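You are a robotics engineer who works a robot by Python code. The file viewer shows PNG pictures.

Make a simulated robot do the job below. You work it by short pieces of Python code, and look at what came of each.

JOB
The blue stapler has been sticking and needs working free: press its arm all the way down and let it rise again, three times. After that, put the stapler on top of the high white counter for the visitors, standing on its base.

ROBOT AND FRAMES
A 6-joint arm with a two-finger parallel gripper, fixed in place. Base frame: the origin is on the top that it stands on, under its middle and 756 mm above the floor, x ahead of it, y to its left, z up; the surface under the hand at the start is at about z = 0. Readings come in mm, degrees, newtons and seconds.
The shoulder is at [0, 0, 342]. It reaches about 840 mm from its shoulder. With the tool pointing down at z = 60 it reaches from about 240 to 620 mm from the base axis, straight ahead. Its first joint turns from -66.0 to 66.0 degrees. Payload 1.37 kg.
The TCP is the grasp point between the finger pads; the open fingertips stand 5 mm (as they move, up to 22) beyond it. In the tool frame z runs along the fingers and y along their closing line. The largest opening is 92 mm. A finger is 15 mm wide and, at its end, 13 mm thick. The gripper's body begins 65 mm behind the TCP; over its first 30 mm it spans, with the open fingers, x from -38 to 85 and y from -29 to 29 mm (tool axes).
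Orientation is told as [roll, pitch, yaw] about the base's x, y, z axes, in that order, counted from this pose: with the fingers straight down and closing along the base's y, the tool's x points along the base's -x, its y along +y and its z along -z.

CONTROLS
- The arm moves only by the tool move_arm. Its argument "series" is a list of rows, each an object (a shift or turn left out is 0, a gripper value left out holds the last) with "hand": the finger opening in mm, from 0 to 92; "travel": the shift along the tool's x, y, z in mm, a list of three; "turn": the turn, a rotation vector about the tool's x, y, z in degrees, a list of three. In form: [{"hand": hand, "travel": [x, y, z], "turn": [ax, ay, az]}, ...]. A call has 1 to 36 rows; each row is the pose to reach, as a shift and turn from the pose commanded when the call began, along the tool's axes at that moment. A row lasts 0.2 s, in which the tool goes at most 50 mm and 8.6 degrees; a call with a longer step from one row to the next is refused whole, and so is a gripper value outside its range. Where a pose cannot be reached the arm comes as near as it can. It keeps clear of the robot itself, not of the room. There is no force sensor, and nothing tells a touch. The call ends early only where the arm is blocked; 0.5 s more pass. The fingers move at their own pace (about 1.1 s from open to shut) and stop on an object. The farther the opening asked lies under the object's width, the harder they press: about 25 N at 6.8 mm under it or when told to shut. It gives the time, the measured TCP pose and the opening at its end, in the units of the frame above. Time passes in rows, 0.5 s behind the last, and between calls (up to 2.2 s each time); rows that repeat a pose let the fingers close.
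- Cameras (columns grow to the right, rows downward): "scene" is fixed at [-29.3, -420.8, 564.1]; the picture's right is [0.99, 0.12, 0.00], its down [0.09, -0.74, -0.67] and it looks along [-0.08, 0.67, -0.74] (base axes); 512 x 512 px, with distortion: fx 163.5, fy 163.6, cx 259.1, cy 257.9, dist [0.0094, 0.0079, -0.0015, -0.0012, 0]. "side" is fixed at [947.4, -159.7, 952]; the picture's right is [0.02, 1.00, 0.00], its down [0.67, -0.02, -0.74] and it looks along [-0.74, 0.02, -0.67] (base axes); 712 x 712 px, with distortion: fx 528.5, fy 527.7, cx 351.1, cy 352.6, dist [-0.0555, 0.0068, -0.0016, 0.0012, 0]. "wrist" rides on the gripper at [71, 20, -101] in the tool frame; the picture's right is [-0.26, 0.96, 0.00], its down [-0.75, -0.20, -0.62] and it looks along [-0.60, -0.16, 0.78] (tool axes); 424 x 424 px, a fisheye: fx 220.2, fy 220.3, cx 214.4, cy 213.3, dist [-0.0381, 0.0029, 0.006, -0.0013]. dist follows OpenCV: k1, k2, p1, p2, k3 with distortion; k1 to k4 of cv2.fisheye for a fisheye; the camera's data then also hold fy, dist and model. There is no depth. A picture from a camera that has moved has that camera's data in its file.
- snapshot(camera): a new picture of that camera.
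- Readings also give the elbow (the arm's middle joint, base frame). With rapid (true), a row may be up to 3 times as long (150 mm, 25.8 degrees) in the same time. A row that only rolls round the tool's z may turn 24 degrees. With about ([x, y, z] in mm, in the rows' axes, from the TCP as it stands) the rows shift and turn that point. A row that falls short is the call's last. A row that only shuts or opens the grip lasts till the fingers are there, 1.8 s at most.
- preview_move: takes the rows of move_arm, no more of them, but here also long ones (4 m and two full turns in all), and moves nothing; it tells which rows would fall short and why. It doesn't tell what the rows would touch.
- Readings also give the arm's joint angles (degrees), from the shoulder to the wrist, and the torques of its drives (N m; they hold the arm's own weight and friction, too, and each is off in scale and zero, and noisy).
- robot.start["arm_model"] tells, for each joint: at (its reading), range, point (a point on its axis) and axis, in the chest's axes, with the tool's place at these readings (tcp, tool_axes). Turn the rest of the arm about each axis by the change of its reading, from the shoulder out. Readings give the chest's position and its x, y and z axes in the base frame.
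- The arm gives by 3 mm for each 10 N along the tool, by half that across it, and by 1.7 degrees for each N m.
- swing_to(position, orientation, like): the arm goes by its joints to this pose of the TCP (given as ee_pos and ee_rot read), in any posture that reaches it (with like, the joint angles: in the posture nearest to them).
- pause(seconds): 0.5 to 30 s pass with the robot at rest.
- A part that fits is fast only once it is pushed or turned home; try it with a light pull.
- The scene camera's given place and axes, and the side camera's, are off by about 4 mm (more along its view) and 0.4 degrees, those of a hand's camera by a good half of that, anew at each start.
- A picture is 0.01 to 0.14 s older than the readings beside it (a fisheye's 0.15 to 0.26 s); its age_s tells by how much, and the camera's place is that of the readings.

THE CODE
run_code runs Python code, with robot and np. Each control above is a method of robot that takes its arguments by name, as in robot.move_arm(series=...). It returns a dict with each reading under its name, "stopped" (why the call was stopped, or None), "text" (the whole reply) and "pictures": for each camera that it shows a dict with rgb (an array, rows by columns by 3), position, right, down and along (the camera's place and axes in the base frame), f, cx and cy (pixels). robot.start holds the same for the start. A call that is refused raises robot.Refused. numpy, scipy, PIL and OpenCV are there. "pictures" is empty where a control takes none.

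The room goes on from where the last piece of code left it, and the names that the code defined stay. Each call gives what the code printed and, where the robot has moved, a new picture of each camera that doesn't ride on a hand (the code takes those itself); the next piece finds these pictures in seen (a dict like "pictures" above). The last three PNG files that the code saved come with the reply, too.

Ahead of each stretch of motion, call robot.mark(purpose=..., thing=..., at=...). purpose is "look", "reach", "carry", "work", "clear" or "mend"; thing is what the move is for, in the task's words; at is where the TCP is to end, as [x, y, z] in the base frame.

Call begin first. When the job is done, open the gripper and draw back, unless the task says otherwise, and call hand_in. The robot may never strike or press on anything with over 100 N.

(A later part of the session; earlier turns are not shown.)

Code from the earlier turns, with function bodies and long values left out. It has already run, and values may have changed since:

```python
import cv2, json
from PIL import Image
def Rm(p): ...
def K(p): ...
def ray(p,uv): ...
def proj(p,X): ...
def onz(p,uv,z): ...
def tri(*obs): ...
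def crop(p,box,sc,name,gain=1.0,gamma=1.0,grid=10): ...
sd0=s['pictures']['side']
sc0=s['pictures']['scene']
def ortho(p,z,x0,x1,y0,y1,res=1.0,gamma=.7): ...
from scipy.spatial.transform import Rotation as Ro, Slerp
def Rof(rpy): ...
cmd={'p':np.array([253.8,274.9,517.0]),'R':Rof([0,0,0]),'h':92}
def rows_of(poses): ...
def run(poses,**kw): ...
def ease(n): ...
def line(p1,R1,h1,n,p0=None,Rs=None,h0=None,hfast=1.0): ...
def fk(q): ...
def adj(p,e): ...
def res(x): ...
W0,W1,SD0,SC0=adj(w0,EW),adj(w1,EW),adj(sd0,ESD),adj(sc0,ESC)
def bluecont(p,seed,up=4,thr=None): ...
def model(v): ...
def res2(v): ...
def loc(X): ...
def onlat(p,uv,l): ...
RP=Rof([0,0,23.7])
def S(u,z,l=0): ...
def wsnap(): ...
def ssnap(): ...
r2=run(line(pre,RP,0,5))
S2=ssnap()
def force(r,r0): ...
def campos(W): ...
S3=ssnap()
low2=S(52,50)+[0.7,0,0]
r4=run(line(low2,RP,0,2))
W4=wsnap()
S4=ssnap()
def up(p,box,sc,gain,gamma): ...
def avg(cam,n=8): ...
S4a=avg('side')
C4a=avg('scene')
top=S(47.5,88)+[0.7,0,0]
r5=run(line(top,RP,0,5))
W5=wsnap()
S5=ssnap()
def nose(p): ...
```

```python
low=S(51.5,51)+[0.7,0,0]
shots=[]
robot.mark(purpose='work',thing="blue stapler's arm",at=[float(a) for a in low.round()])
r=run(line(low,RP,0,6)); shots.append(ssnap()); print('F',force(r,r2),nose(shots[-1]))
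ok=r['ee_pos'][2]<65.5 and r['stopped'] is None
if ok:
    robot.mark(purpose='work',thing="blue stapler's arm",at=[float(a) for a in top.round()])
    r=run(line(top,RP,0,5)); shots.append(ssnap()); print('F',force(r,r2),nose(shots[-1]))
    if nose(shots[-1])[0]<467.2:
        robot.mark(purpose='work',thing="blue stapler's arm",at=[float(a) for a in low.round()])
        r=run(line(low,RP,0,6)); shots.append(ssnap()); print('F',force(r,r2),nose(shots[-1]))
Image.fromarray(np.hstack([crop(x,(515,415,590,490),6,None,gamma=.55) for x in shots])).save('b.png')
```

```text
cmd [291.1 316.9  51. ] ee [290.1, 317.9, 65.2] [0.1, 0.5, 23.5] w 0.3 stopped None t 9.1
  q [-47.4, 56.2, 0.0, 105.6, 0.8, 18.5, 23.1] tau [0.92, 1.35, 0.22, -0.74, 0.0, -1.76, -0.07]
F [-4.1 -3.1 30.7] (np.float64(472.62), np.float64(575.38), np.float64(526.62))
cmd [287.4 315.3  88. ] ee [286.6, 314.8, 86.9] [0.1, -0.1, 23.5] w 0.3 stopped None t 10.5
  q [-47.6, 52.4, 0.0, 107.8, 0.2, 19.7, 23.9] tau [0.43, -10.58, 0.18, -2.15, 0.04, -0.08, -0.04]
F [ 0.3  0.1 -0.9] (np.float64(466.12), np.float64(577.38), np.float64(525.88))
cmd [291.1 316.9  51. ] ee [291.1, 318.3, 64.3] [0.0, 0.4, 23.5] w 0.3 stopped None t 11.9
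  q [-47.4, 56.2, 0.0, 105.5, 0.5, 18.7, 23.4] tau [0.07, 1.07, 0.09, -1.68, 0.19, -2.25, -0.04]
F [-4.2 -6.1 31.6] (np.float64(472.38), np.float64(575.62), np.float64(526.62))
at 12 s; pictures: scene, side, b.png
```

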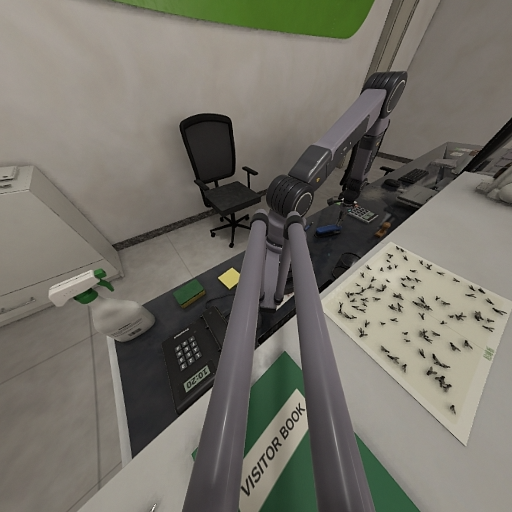

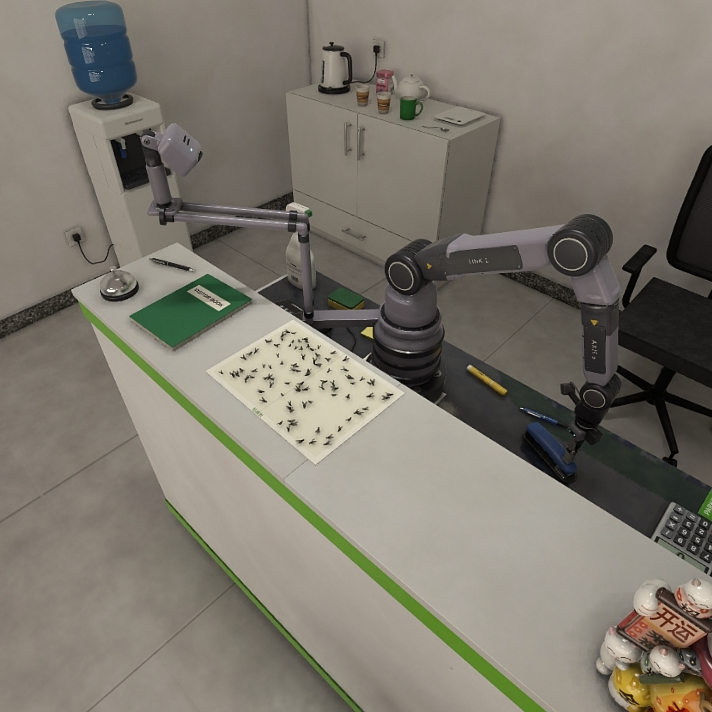

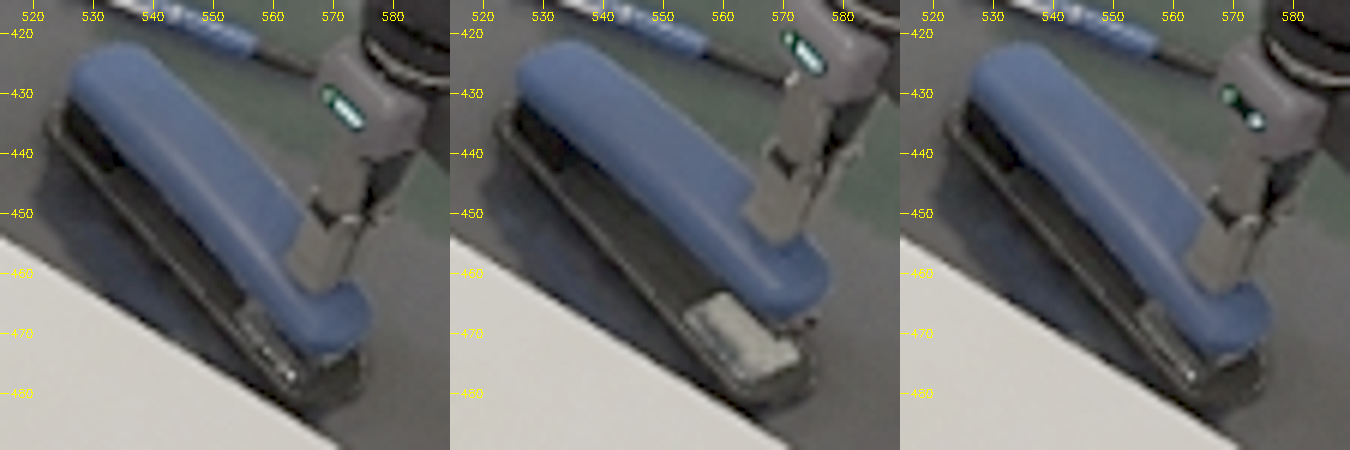

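```python
off=np.array([0.7,0,0])
robot.mark(purpose='work',thing="blue stapler's arm",at=[float(a) for a in (S(0,88)+off).round()])
P=[(S(u,z)+off,RP,h) for u,z,h in [(51.3,55,0),(50.3,66,0),(48.5,79,0),(46,90,0),(38,97,62),(24,99,62),(10,96,62),(2,91,62),(0,88,62)]]
r6=run(P)
W6=wsnap(); S6=ssnap()
im=crop(W6,(60,20,370,300),3,None,gamma=.7,grid=20)
for u in (-60,-30,0,30,47,69):
    q=proj(W6,S(u,50+u*.11)); cv2.circle(im,(int((q[0]-60+.5)*3),int((q[1]-20+.5)*3)),3,(255,0,0),-1)
Image.fromarray(im).save('a.png')
crop(S6,(505,385,615,495),9,'b.png',gamma=.6)
print(nose(S6))
```

```text
cmd [243.9 296.2  88. ] ee [243.4, 296.1, 89.5] [0.1, 0.0, 23.9] w 61.9 stopped None t 14.2
  q [-50.5, 49.6, 0.0, 117.9, 0.5, 12.5, 26.2] tau [0.5, -9.42, 0.25, -2.37, 0.21, -0.05, -0.06]
(np.float64(466.62), np.float64(578.12), np.float64(543.88))
at 14 s; pictures: scene, side, a.png, b.png
```

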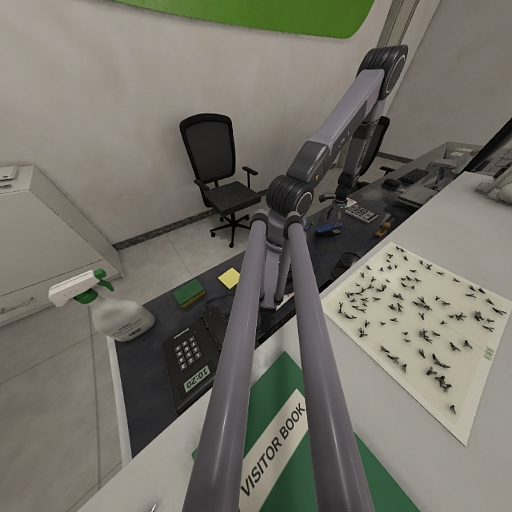

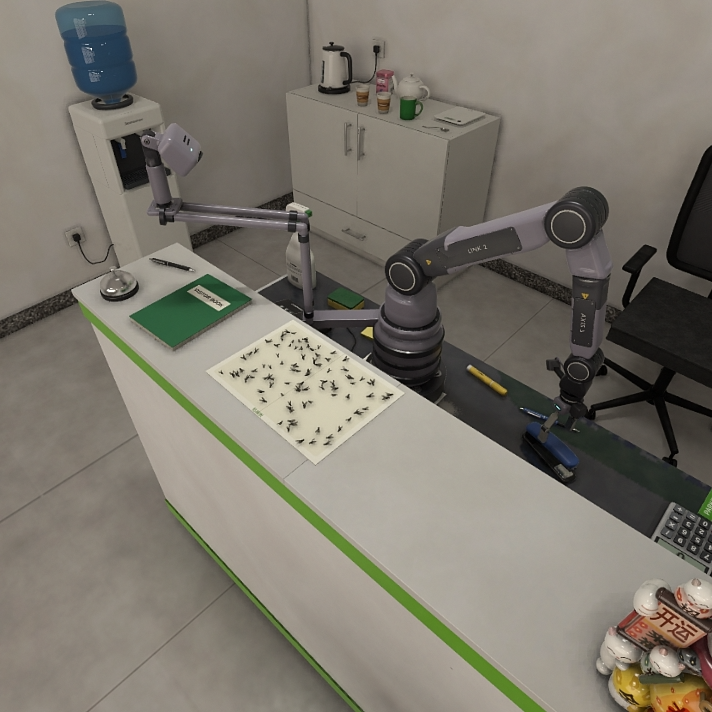

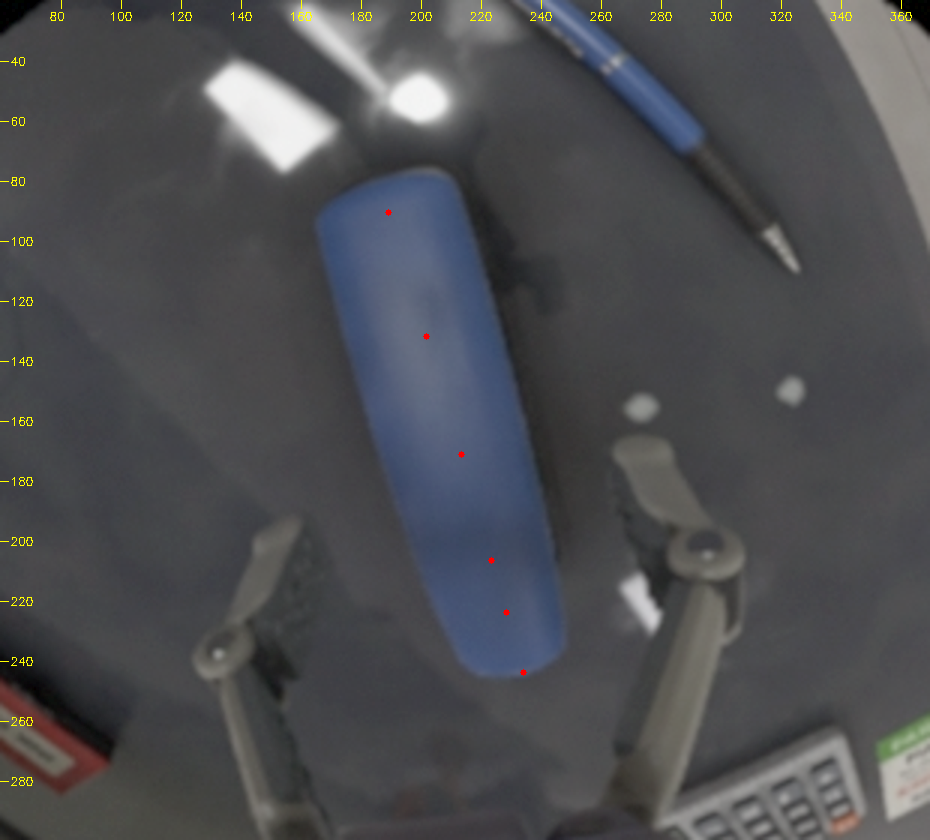

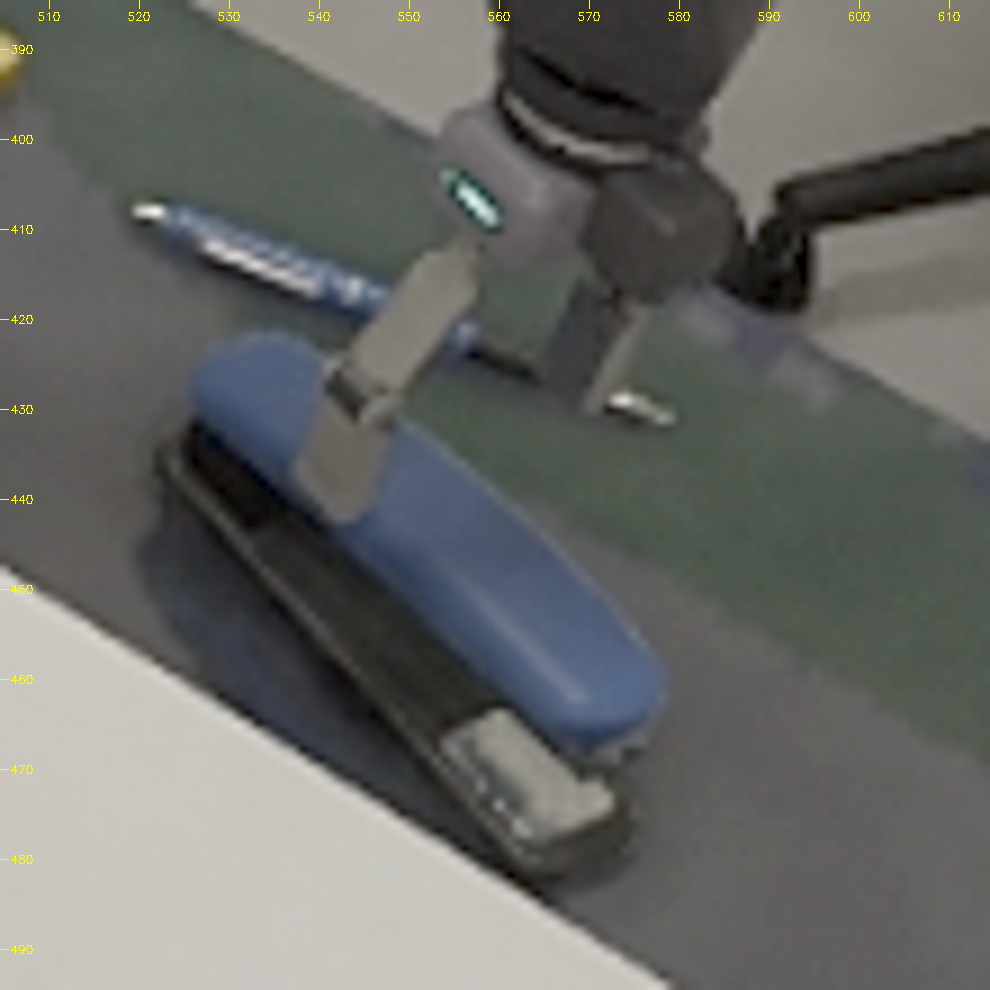

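```python
gp=S(0,42)+off
robot.mark(purpose='reach',thing='blue stapler',at=[float(a) for a in gp.round()])
P=line(gp,RP,62,4); P+=[(gp,RP,0)]
r7=run(P)
W7=wsnap(); S7=ssnap()
crop(W7,(0,0,424,424),2,'a.png',gamma=.7,grid=50)
crop(S7,(505,385,615,495),9,'b.png',gamma=.6)
```

```text
cmd [243.9 296.2  42. ] ee [243.4, 295.7, 42.9] [0.1, 0.0, 23.7] w 34.8 stopped None t 16.2
  q [-50.6, 57.1, 0.0, 115.7, 1.1, 7.2, 25.8] tau [0.23, -10.6, 0.23, -1.36, 0.18, -0.1, -0.06]
at 16 s; pictures: scene, side, a.png, b.png
```

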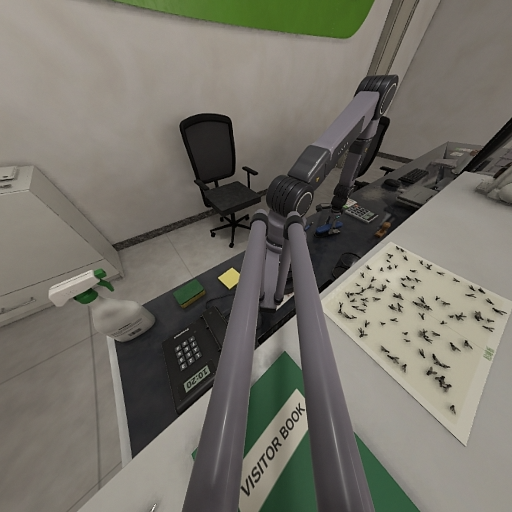

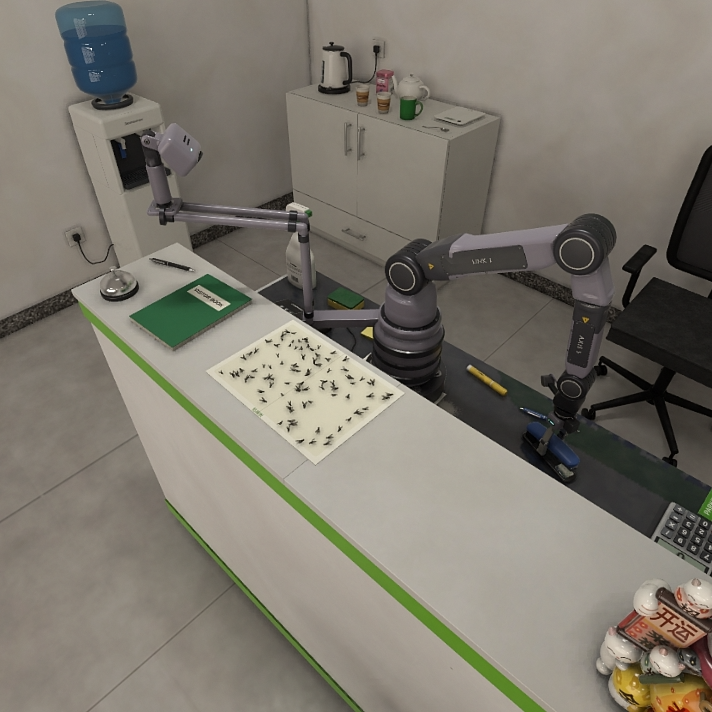

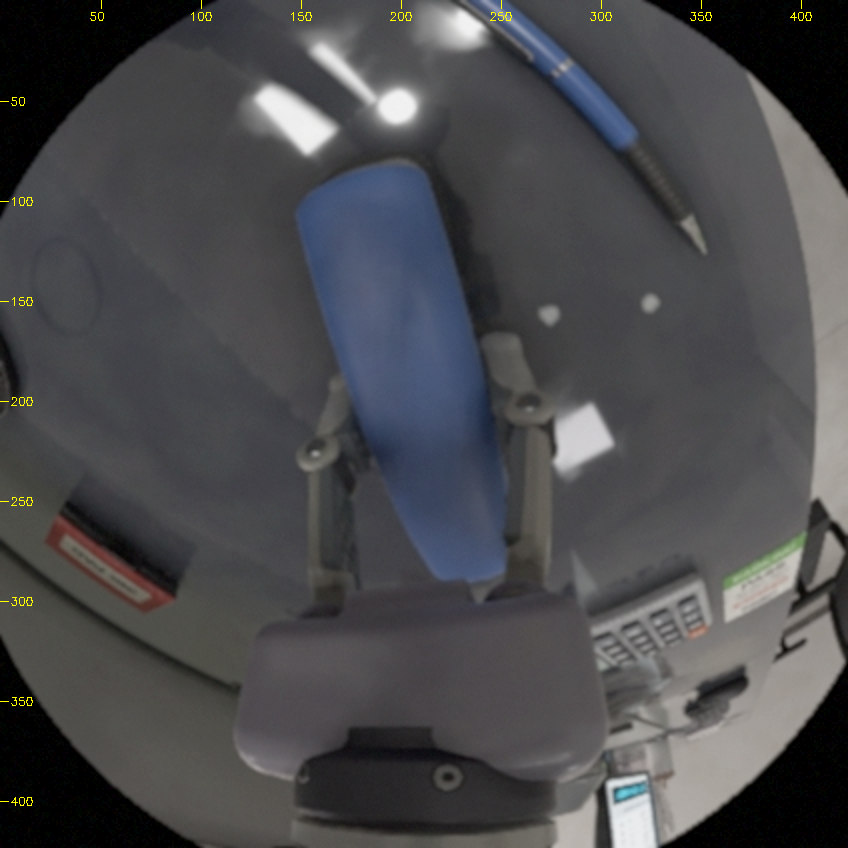

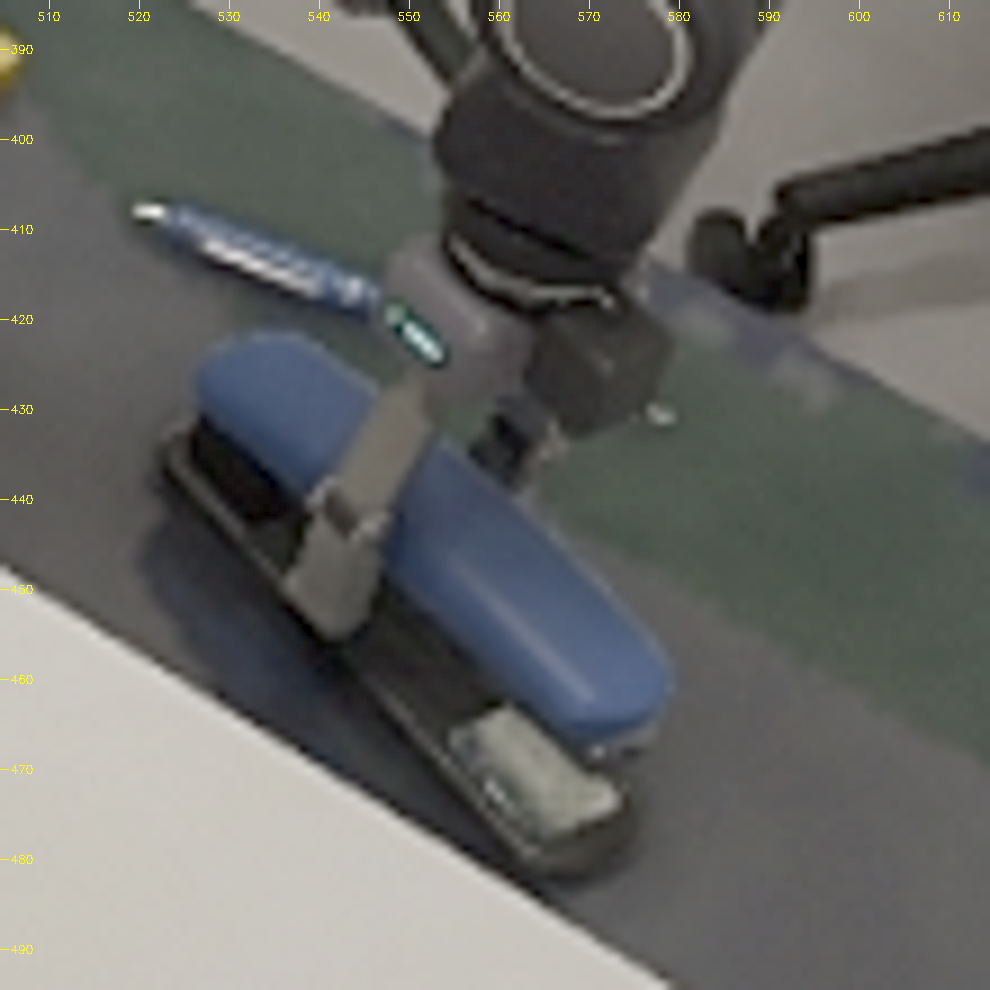

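```python
lp=gp+[0,0,70]
robot.mark(purpose='carry',thing='blue stapler',at=[float(a) for a in lp.round()])
r8=run(line(lp,RP,0,5))
W8=wsnap(); S8=ssnap()
Image.fromarray(np.hstack([crop(x,(110,60,310,320),3,None,gamma=.7,grid=50) for x in (W7,W8)])).save('a.png')
crop(S8,(505,375,615,485),9,'b.png',gamma=.6)
```

```text
cmd [243.9 296.2 112. ] ee [243.9, 297.0, 111.2] [0.1, 0.0, 23.7] w 34.8 stopped None t 17.6
  q [-50.6, 46.0, 0.0, 118.6, 0.4, 15.3, 26.4] tau [0.01, -10.35, 0.27, -2.32, 0.07, 0.1, 0.01]
at 18 s; pictures: scene, side, a.png, b.png
```

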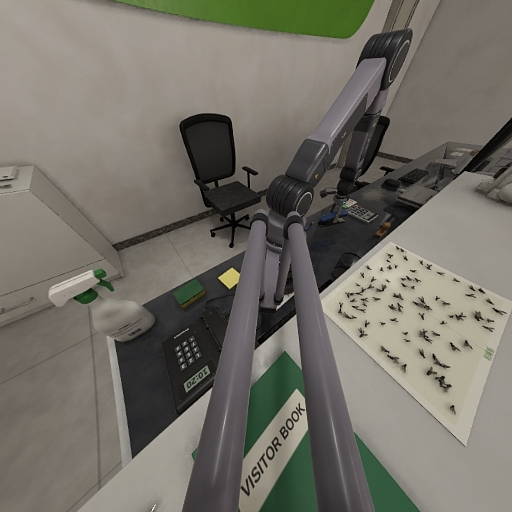

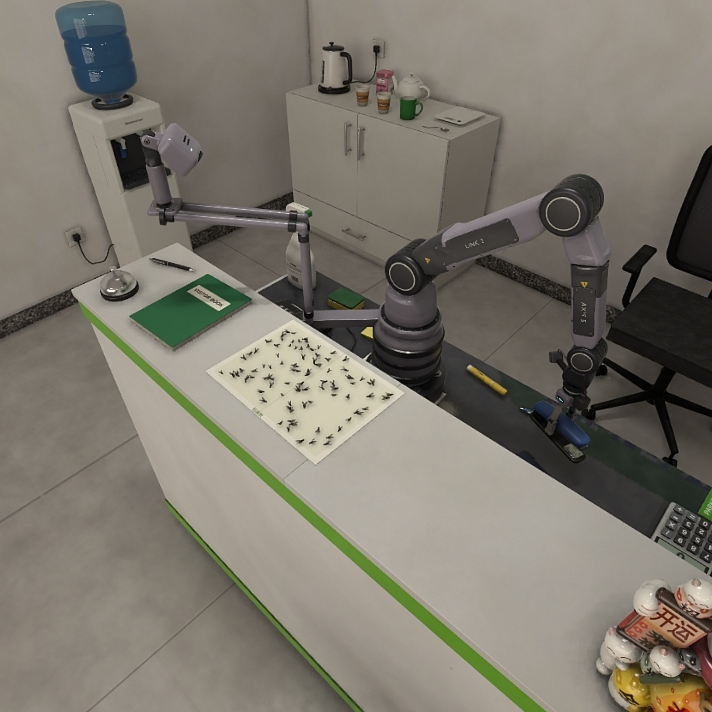

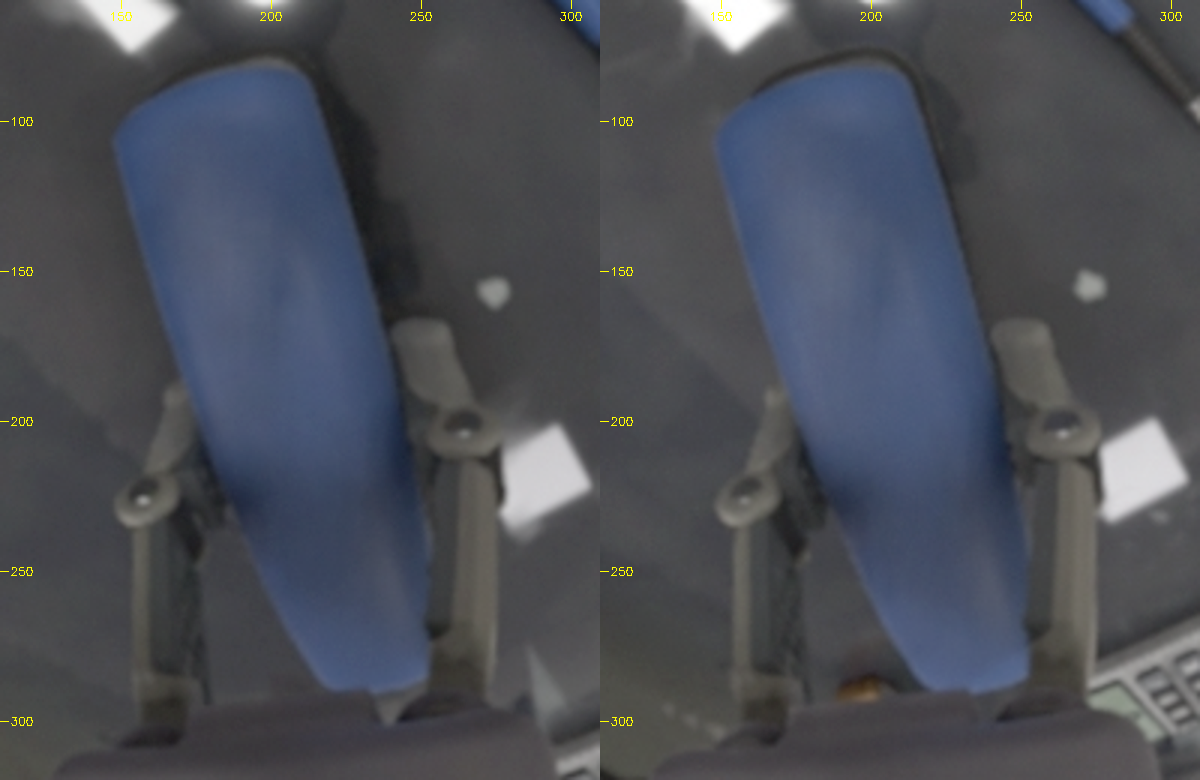

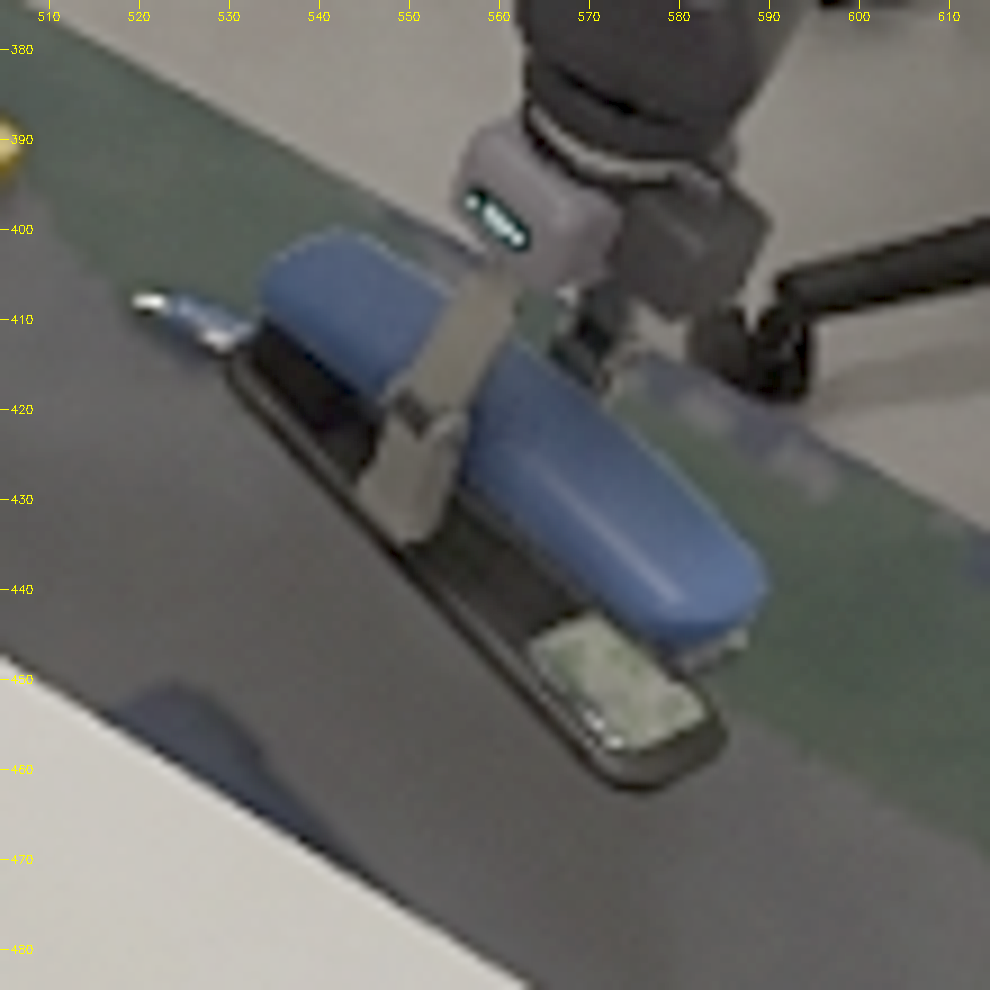

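```python
from scipy.special import comb
goal=np.array([535,25,325.]); RG=Rof([0,0,45])
ctrl=np.array([cmd['p'],[244,296,330],[290,255,430],[500,60,420],[535,25,390],goal])
t=np.linspace(0,1,400)[:,None]; n=len(ctrl)-1
B=sum(comb(n,i)*t**i*(1-t)**(n-i)*ctrl[i] for i in range(n+1))
L=np.r_[0,np.cumsum(np.linalg.norm(np.diff(B,axis=0),axis=1))]
N=20; vel=np.minimum(1,np.minimum((np.arange(N)+.7)/4,(N-np.arange(N)-.4)/5)); sp=np.cumsum(vel)/vel.sum()
sl=Slerp([0,1],Ro.from_matrix([RP,RG]))
PC=[(np.array([np.interp(u*L[-1],L,B[:,k]) for k in range(3)]),sl(min(u,1)).as_matrix(),0) for u in sp]
box=np.array([[-u,l,44] for u in(-72,82) for l in(-21,21)])
prev=cmd['p']
for p,R,h in PC:
    c=p+box@R.T
    print(p.round(),'step',np.linalg.norm(p-prev).round(),'to edge',((309-(c[:,0]-c[:,1]).max())/2**.5).round(),'above',(c[:,2].min()-259).round()); prev=p
print(robot.preview_move(series=rows_of(PC))['text'])
im=S8['rgb'].copy()
q=proj(S8,(goal+box@RG.T)*[1,1,0]+[0,0,257])[[0,1,3,2]]
cv2.polylines(im,[q.astype(np.int32)],True,(255,0,0),1); Image.fromarray(im).save('a.png')
```

```text
[244. 296. 119.] step 7.0 to edge 206.0 above -184.0
[244. 296. 135.] step 17.0 to edge 207.0 above -168.0
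[245. 295. 162.] step 26.0 to edge 207.0 above -141.0
[248. 292. 198.] step 36.0 to edge 204.0 above -105.0
[254. 287. 236.] step 39.0 to edge 198.0 above -67.0
[264. 278. 272.] step 39.0 to edge 186.0 above -31.0
[279. 264. 306.] step 39.0 to edge 168.0 above 3.0
[298. 246. 334.] step 39.0 to edge 143.0 above 31.0
[321. 225. 357.] step 39.0 to edge 113.0 above 54.0
[347. 201. 374.] step 39.0 to edge 80.0 above 71.0
[374. 176. 386.] step 39.0 to edge 45.0 above 83.0
[402. 150. 394.] step 39.0 to edge 9.0 above 91.0
[431. 123. 397.] step 39.0 to edge -28.0 above 94.0
[459.  97. 396.] step 39.0 to edge -66.0 above 93.0
[487.  70. 390.] step 39.0 to edge -102.0 above 87.0
[512.  47. 378.] step 36.0 to edge -134.0 above 75.0
[527.  32. 360.] step 28.0 to edge -154.0 above 57.0
[534.  26. 342.] step 20.0 to edge -162.0 above 39.0
[535.  25. 330.] step 12.0 to edge -163.0 above 27.0
[535.  25. 325.] step 5.0 to edge -163.0 above 22.0
every row is in reach
at 18 s; pictures: scene, side, a.png
```

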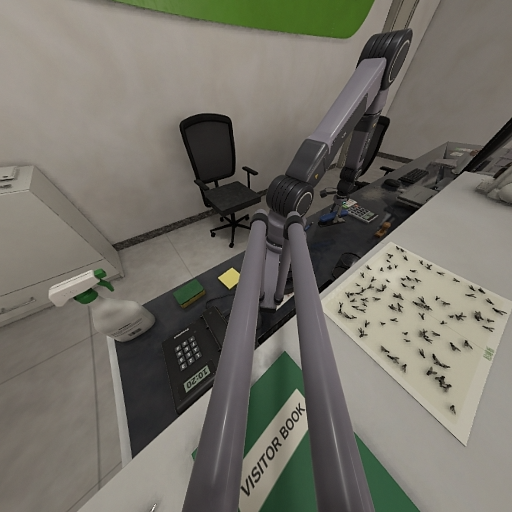

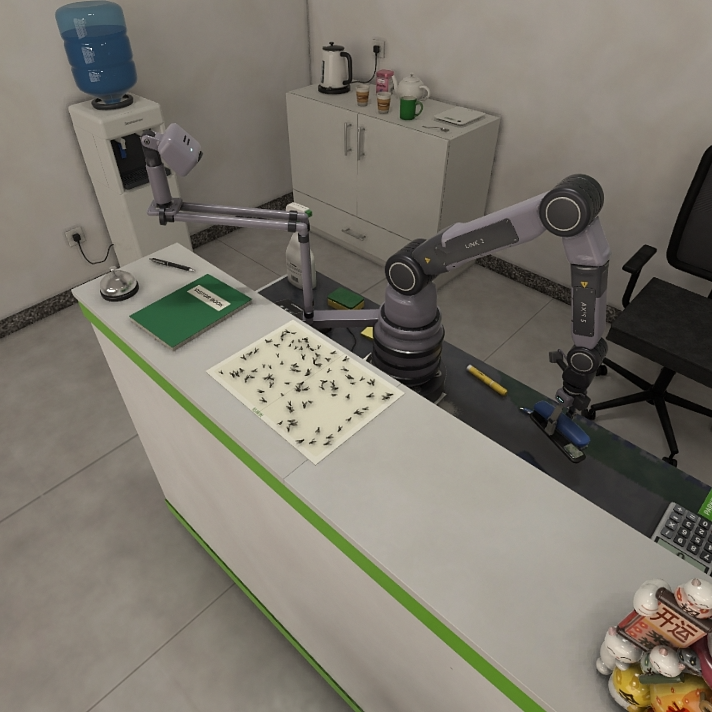

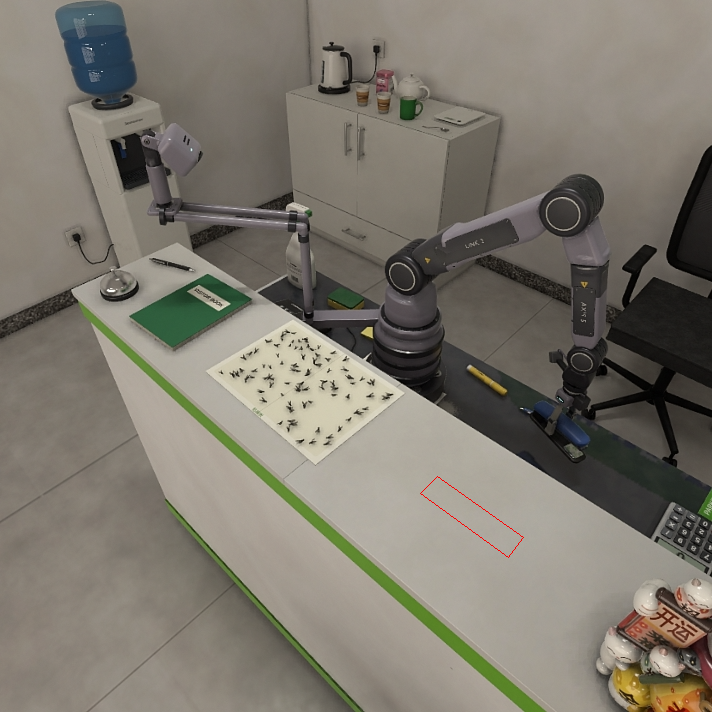

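```python
robot.mark(purpose='carry',thing='blue stapler',at=[535,25,325])
r9=run(PC)
W9=wsnap(); S9=ssnap()
crop(W9,(0,0,424,424),2,'a.png',gamma=.8,grid=50)
crop(S9,(400,420,560,580),6,'b.png',gamma=.8)
```

```text
cmd [535.  25. 325.] ee [534.5, 25.0, 324.8] [0.2, 0.0, 44.8] w 34.8 stopped None t 21.8
  q [-2.6, 41.8, 0.0, 68.8, 0.2, 69.5, -42.2] tau [0.06, -12.6, 0.12, -5.76, 0.01, -0.01, 0.01]
at 22 s; pictures: scene, side, a.png, b.png
```

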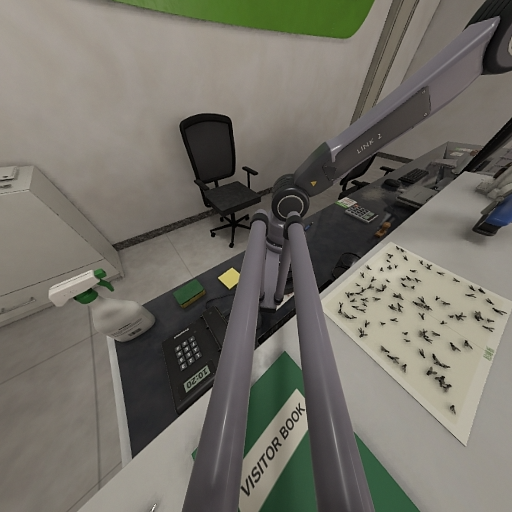

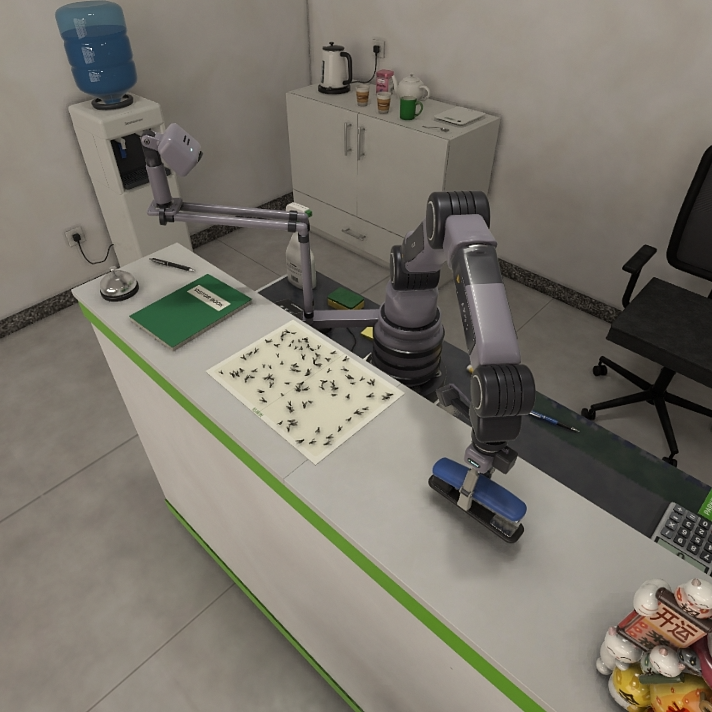

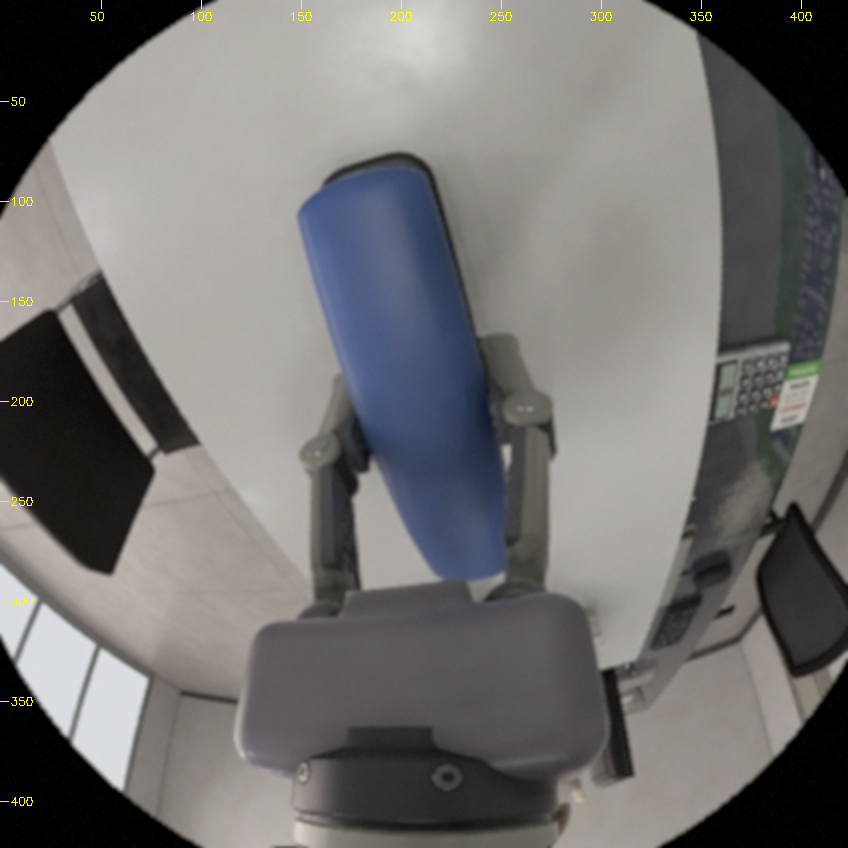

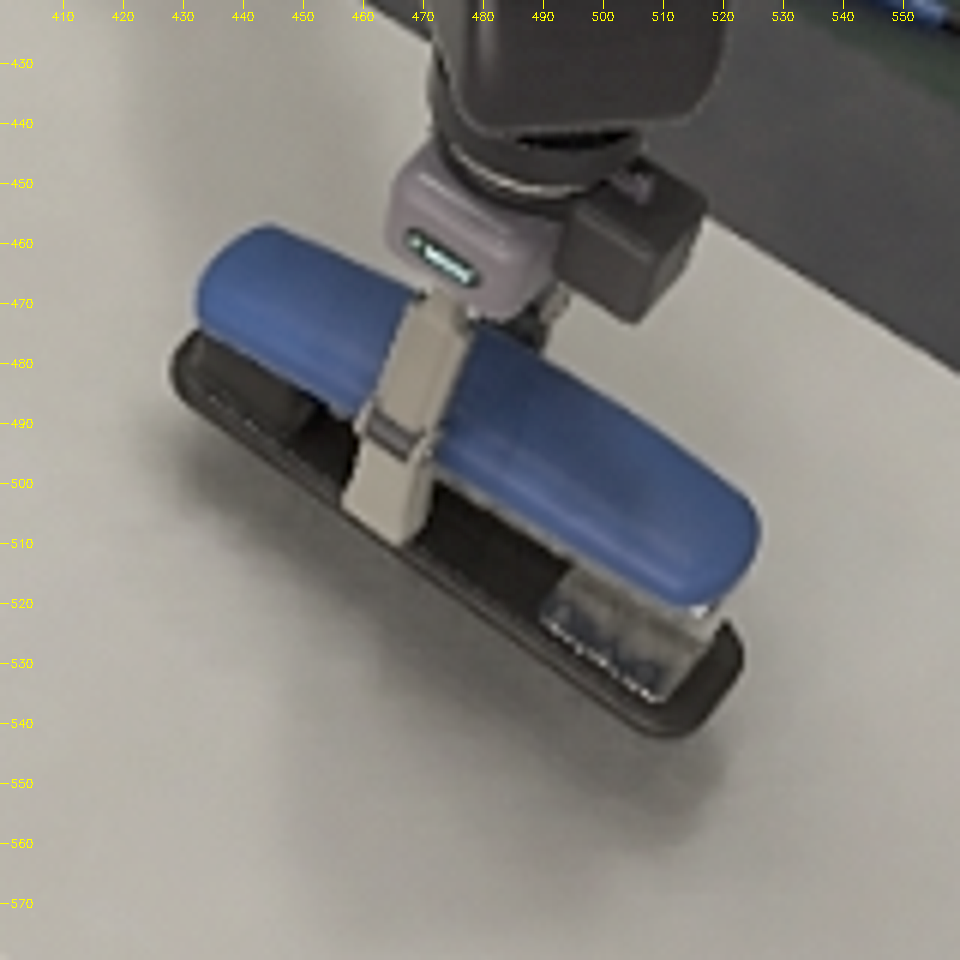

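```python
def edge_pts(p,pts,axis,half=6):
    g=cv2.GaussianBlur(p['rgb'].astype(np.float32).mean(2),(0,0),.7); out=[]
    for u,v in pts:
        u=int(round(u));v=int(round(v))
        pr=g[v,u-half:u+half+1] if axis==0 else g[v-half:v+half+1,u]
        d=np.abs(np.diff(pr)); i=d.argmax(); a,b=max(0,i-2),min(len(d),i+3)
        o=(d[a:b]*np.arange(a,b)).sum()/d[a:b].sum()+.5-half
        out.append((u+o,v) if axis==0 else (u,v+o))
    return out
E=[[x,x-309,257] for x in range(440,620,20)]
ew=edge_pts(W9,proj(W9,[[x,x-309,257] for x in range(350,470,15)]),0)
es=edge_pts(SD0,proj(SD0,[[x,x-309,257] for x in range(350,440,15)]),1,4)
ec=edge_pts(SC0,proj(SC0,[[x,x-309,257] for x in range(350,470,15)]),1,3)
for z in (252,256,260,264):
    print(z,[np.mean([(lambda X:X[0]-X[1])(onz(p,uv,z)) for uv in e]).round(1) for p,e in((W9,ew),(SD0,es),(SC0,ec))])
print([(lambda X:round(X[0]-X[1],1))(onz(W9,uv,257)) for uv in ew])
Image.fromarray(np.hstack([ortho(W9,257,250,750,-250,300),ortho(SD0,257,250,750,-250,300)])).save('a.png')
print(proj(S9,[534.7,25,324.8]+RG@[0,-24,19]))
```

```text
252 [np.float64(304.0), np.float64(303.4), np.float64(303.8)]
256 [np.float64(308.0), np.float64(308.0), np.float64(304.9)]
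260 [np.float64(312.1), np.float64(312.6), np.float64(306.0)]
264 [np.float64(316.1), np.float64(317.2), np.float64(307.1)]
[np.float64(311.9), np.float64(308.2), np.float64(308.6), np.float64(308.6), np.float64(308.6), np.float64(308.7), np.float64(308.8), np.float64(309.0)]
[463.27193308 504.89475728]
at 22 s; pictures: a.png
```

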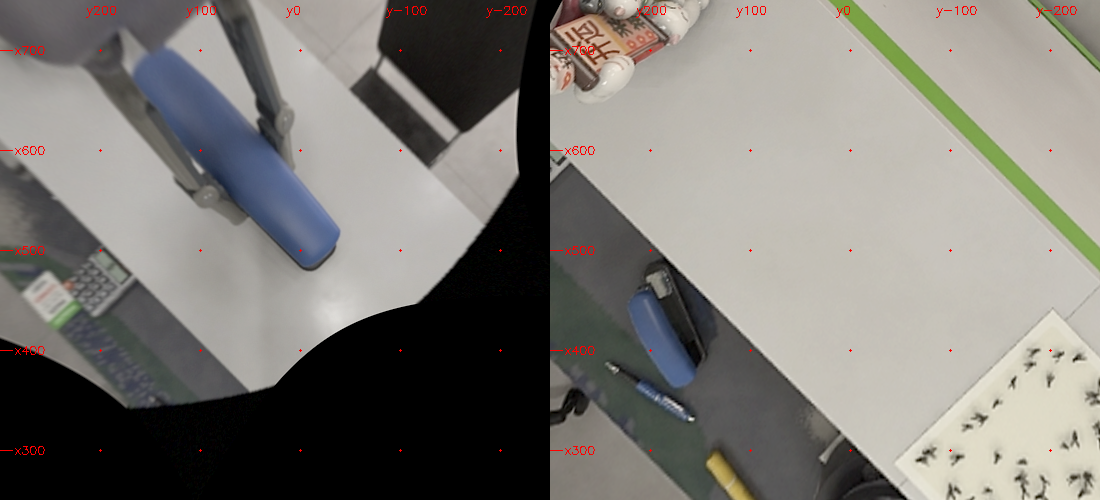

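```python
ew2=edge_pts(W9,proj(W9,[[x,x-712,257] for x in range(585,680,15)]),0,5)
for z in (252,256,260):
    print(z,[(lambda X:round(float(X[0]-X[1]),1))(onz(W9,uv,z)) for uv in ew2])
# side view: brightness profile across the outer edge
g=SD0['rgb'].astype(np.float32)[...,0]
for z in (252,256,260):
    ds=np.arange(700,740,2); pr=[]
    for d in ds:
        uv=proj(SD0,[[x,x-d,z] for x in range(520,680,2)]).astype(np.float32)
        pr.append(cv2.remap(g,uv[:,:1].copy(),uv[:,1:].copy(),cv2.INTER_LINEAR).mean())
    print(z,dict(zip(ds.tolist(),np.round(pr).astype(int).tolist())))
```

```text
252 [715.7, 716.1, 715.8, 715.5, 715.9, 716.0, 715.2]
256 [710.3, 710.7, 710.4, 710.1, 710.5, 710.6, 709.8]
260 [705.0, 705.3, 705.0, 704.7, 705.1, 705.3, 704.5]
252 {700: 176, 702: 176, 704: 176, 706: 177, 708: 177, 710: 177, 712: 177, 714: 184, 716: 175, 718: 163, 720: 163, 722: 163, 724: 155, 726: 116, 728: 95, 730: 94, 732: 94, 734: 94, 736: 94, 738: 94}
256 {700: 176, 702: 176, 704: 176, 706: 176, 708: 177, 710: 177, 712: 177, 714: 177, 716: 183, 718: 177, 720: 164, 722: 163, 724: 163, 726: 157, 728: 120, 730: 96, 732: 94, 734: 94, 736: 94, 738: 95}
260 {700: 176, 702: 176, 704: 176, 706: 176, 708: 176, 710: 177, 712: 177, 714: 177, 716: 177, 718: 183, 720: 179, 722: 164, 724: 163, 726: 163, 728: 159, 730: 124, 732: 97, 734: 94, 736: 94, 738: 94}
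at 22 s; pictures: none, as the robot has not moved
```

```python
pl=np.array([535,25,295.])
robot.mark(purpose='carry',thing='blue stapler',at=[535,25,295])
r10=run([(np.array([535,25,z]),RG,0) for z in (321,313,305,300,297,295)])
W10=wsnap(); S10=ssnap()
print('F',force(r10,r9),'fk',fk(r10['joint angles'])[0].round(1),fk(r9['joint angles'])[0].round(1),W10['position']-W9['position'])
Image.fromarray(np.hstack([crop(x,(110,60,310,320),3,None,gamma=.8,grid=50) for x in (W9,W10)])).save('a.png')
crop(S10,(400,420,560,580),6,'b.png',gamma=.8)
```

```text
cmd [535.  25. 295.] ee [536.0, 23.9, 297.0] [0.3, 0.1, 44.7] w 34.8 stopped None t 23.2
  q [-2.6, 43.3, 0.0, 71.5, 0.2, 65.5, -42.2] tau [0.14, -9.09, 0.13, -4.4, -0.01, 0.01, 0.01]
F [-0.8  0.1  6.5] fk [534.3  24.8 297.1] [534.5  24.9 323.9] [  1.10375797  -0.6987021  -27.29969626]
at 23 s; pictures: scene, side, a.png, b.png
```

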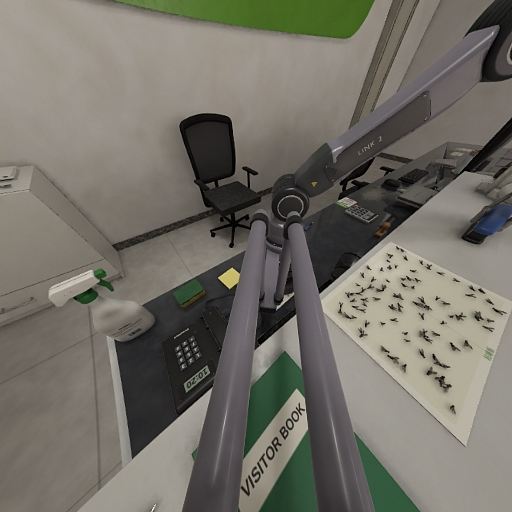

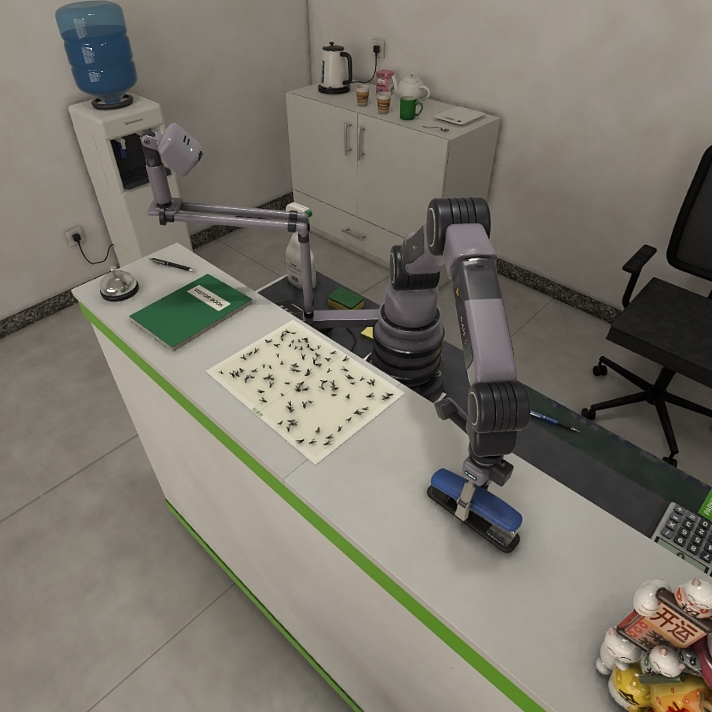

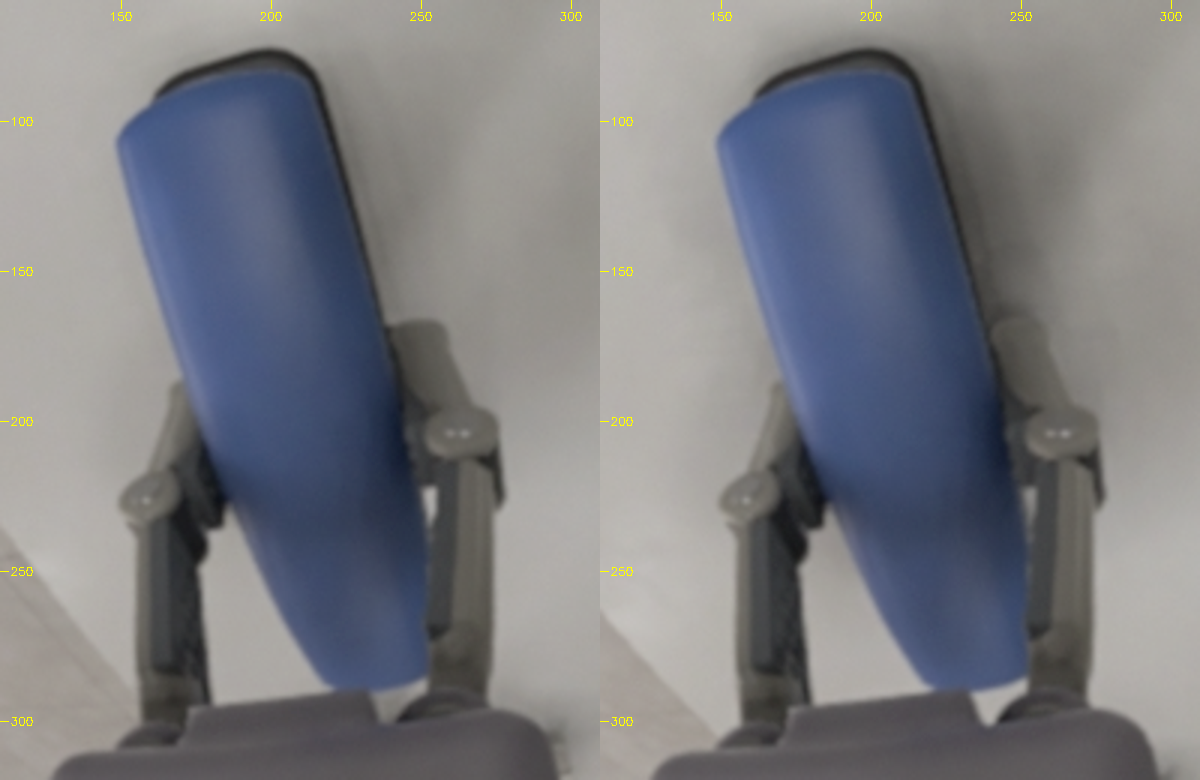

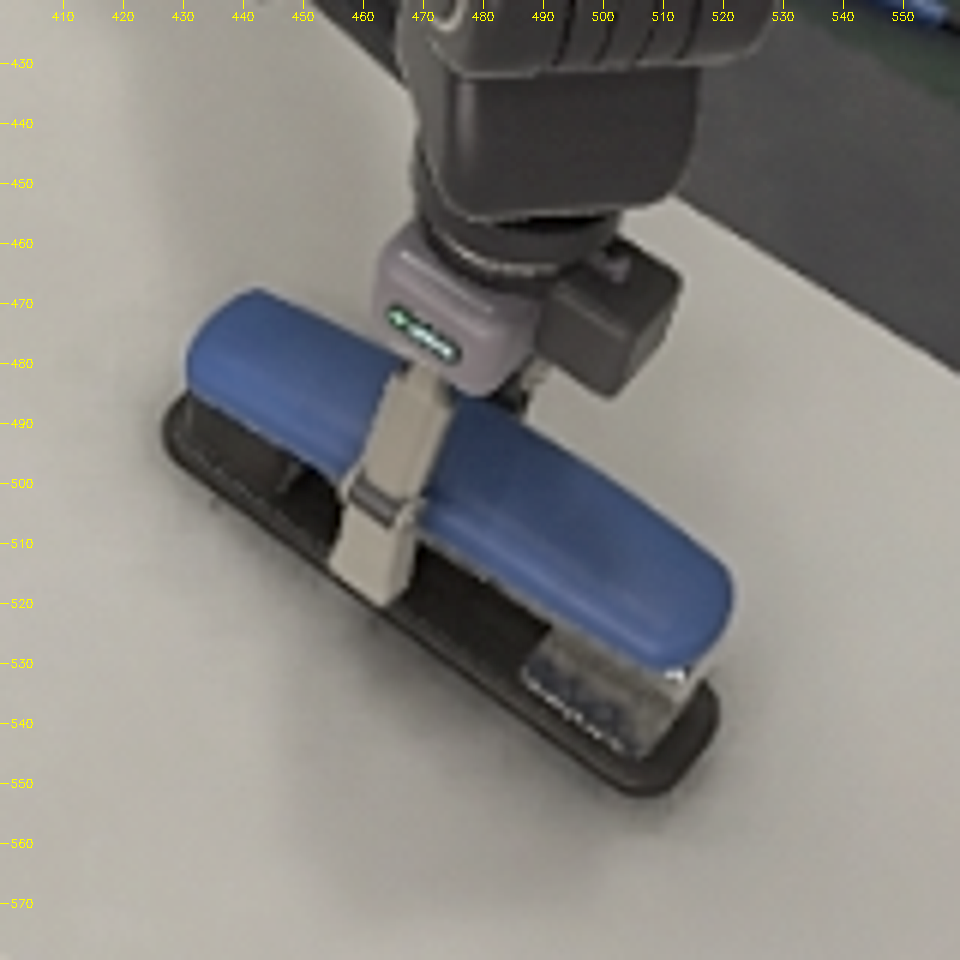

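```python
end=np.array([505,25,440.])
robot.mark(purpose='clear',thing='blue stapler',at=[505,25,440])
P=[(pl,RG,70)]+[(np.array([x,25,z]),RG,h) for x,z,h in ((535,303,70),(535,322,70),(534,350,80),(527,382,92),(517,412,92),(509,432,92),(505,440,92))]
r11=run(P)
W11=wsnap(); S11=ssnap()
crop(W11,(0,0,424,424),2,'a.png',gamma=.8,grid=50)
crop(S11,(400,420,560,580),6,'b.png',gamma=.8)
d=np.abs(S11['rgb'].astype(int)-sd0['rgb'].astype(int)).max(2)
Image.fromarray(np.clip(d*3,0,255).astype(np.uint8)).save('c.png')
```

```text
cmd [505.  25. 440.] ee [503.8, 24.8, 439.2] [0.2, 0.1, 44.9] w 91.9 stopped None t 25.9
  q [-2.8, 33.3, 0.0, 61.1, 0.2, 85.7, -42.1] tau [0.08, -9.7, 0.13, -5.51, 0.06, 0.06, -0.03]
at 26 s; pictures: scene, side, a.png, b.png, c.png
```

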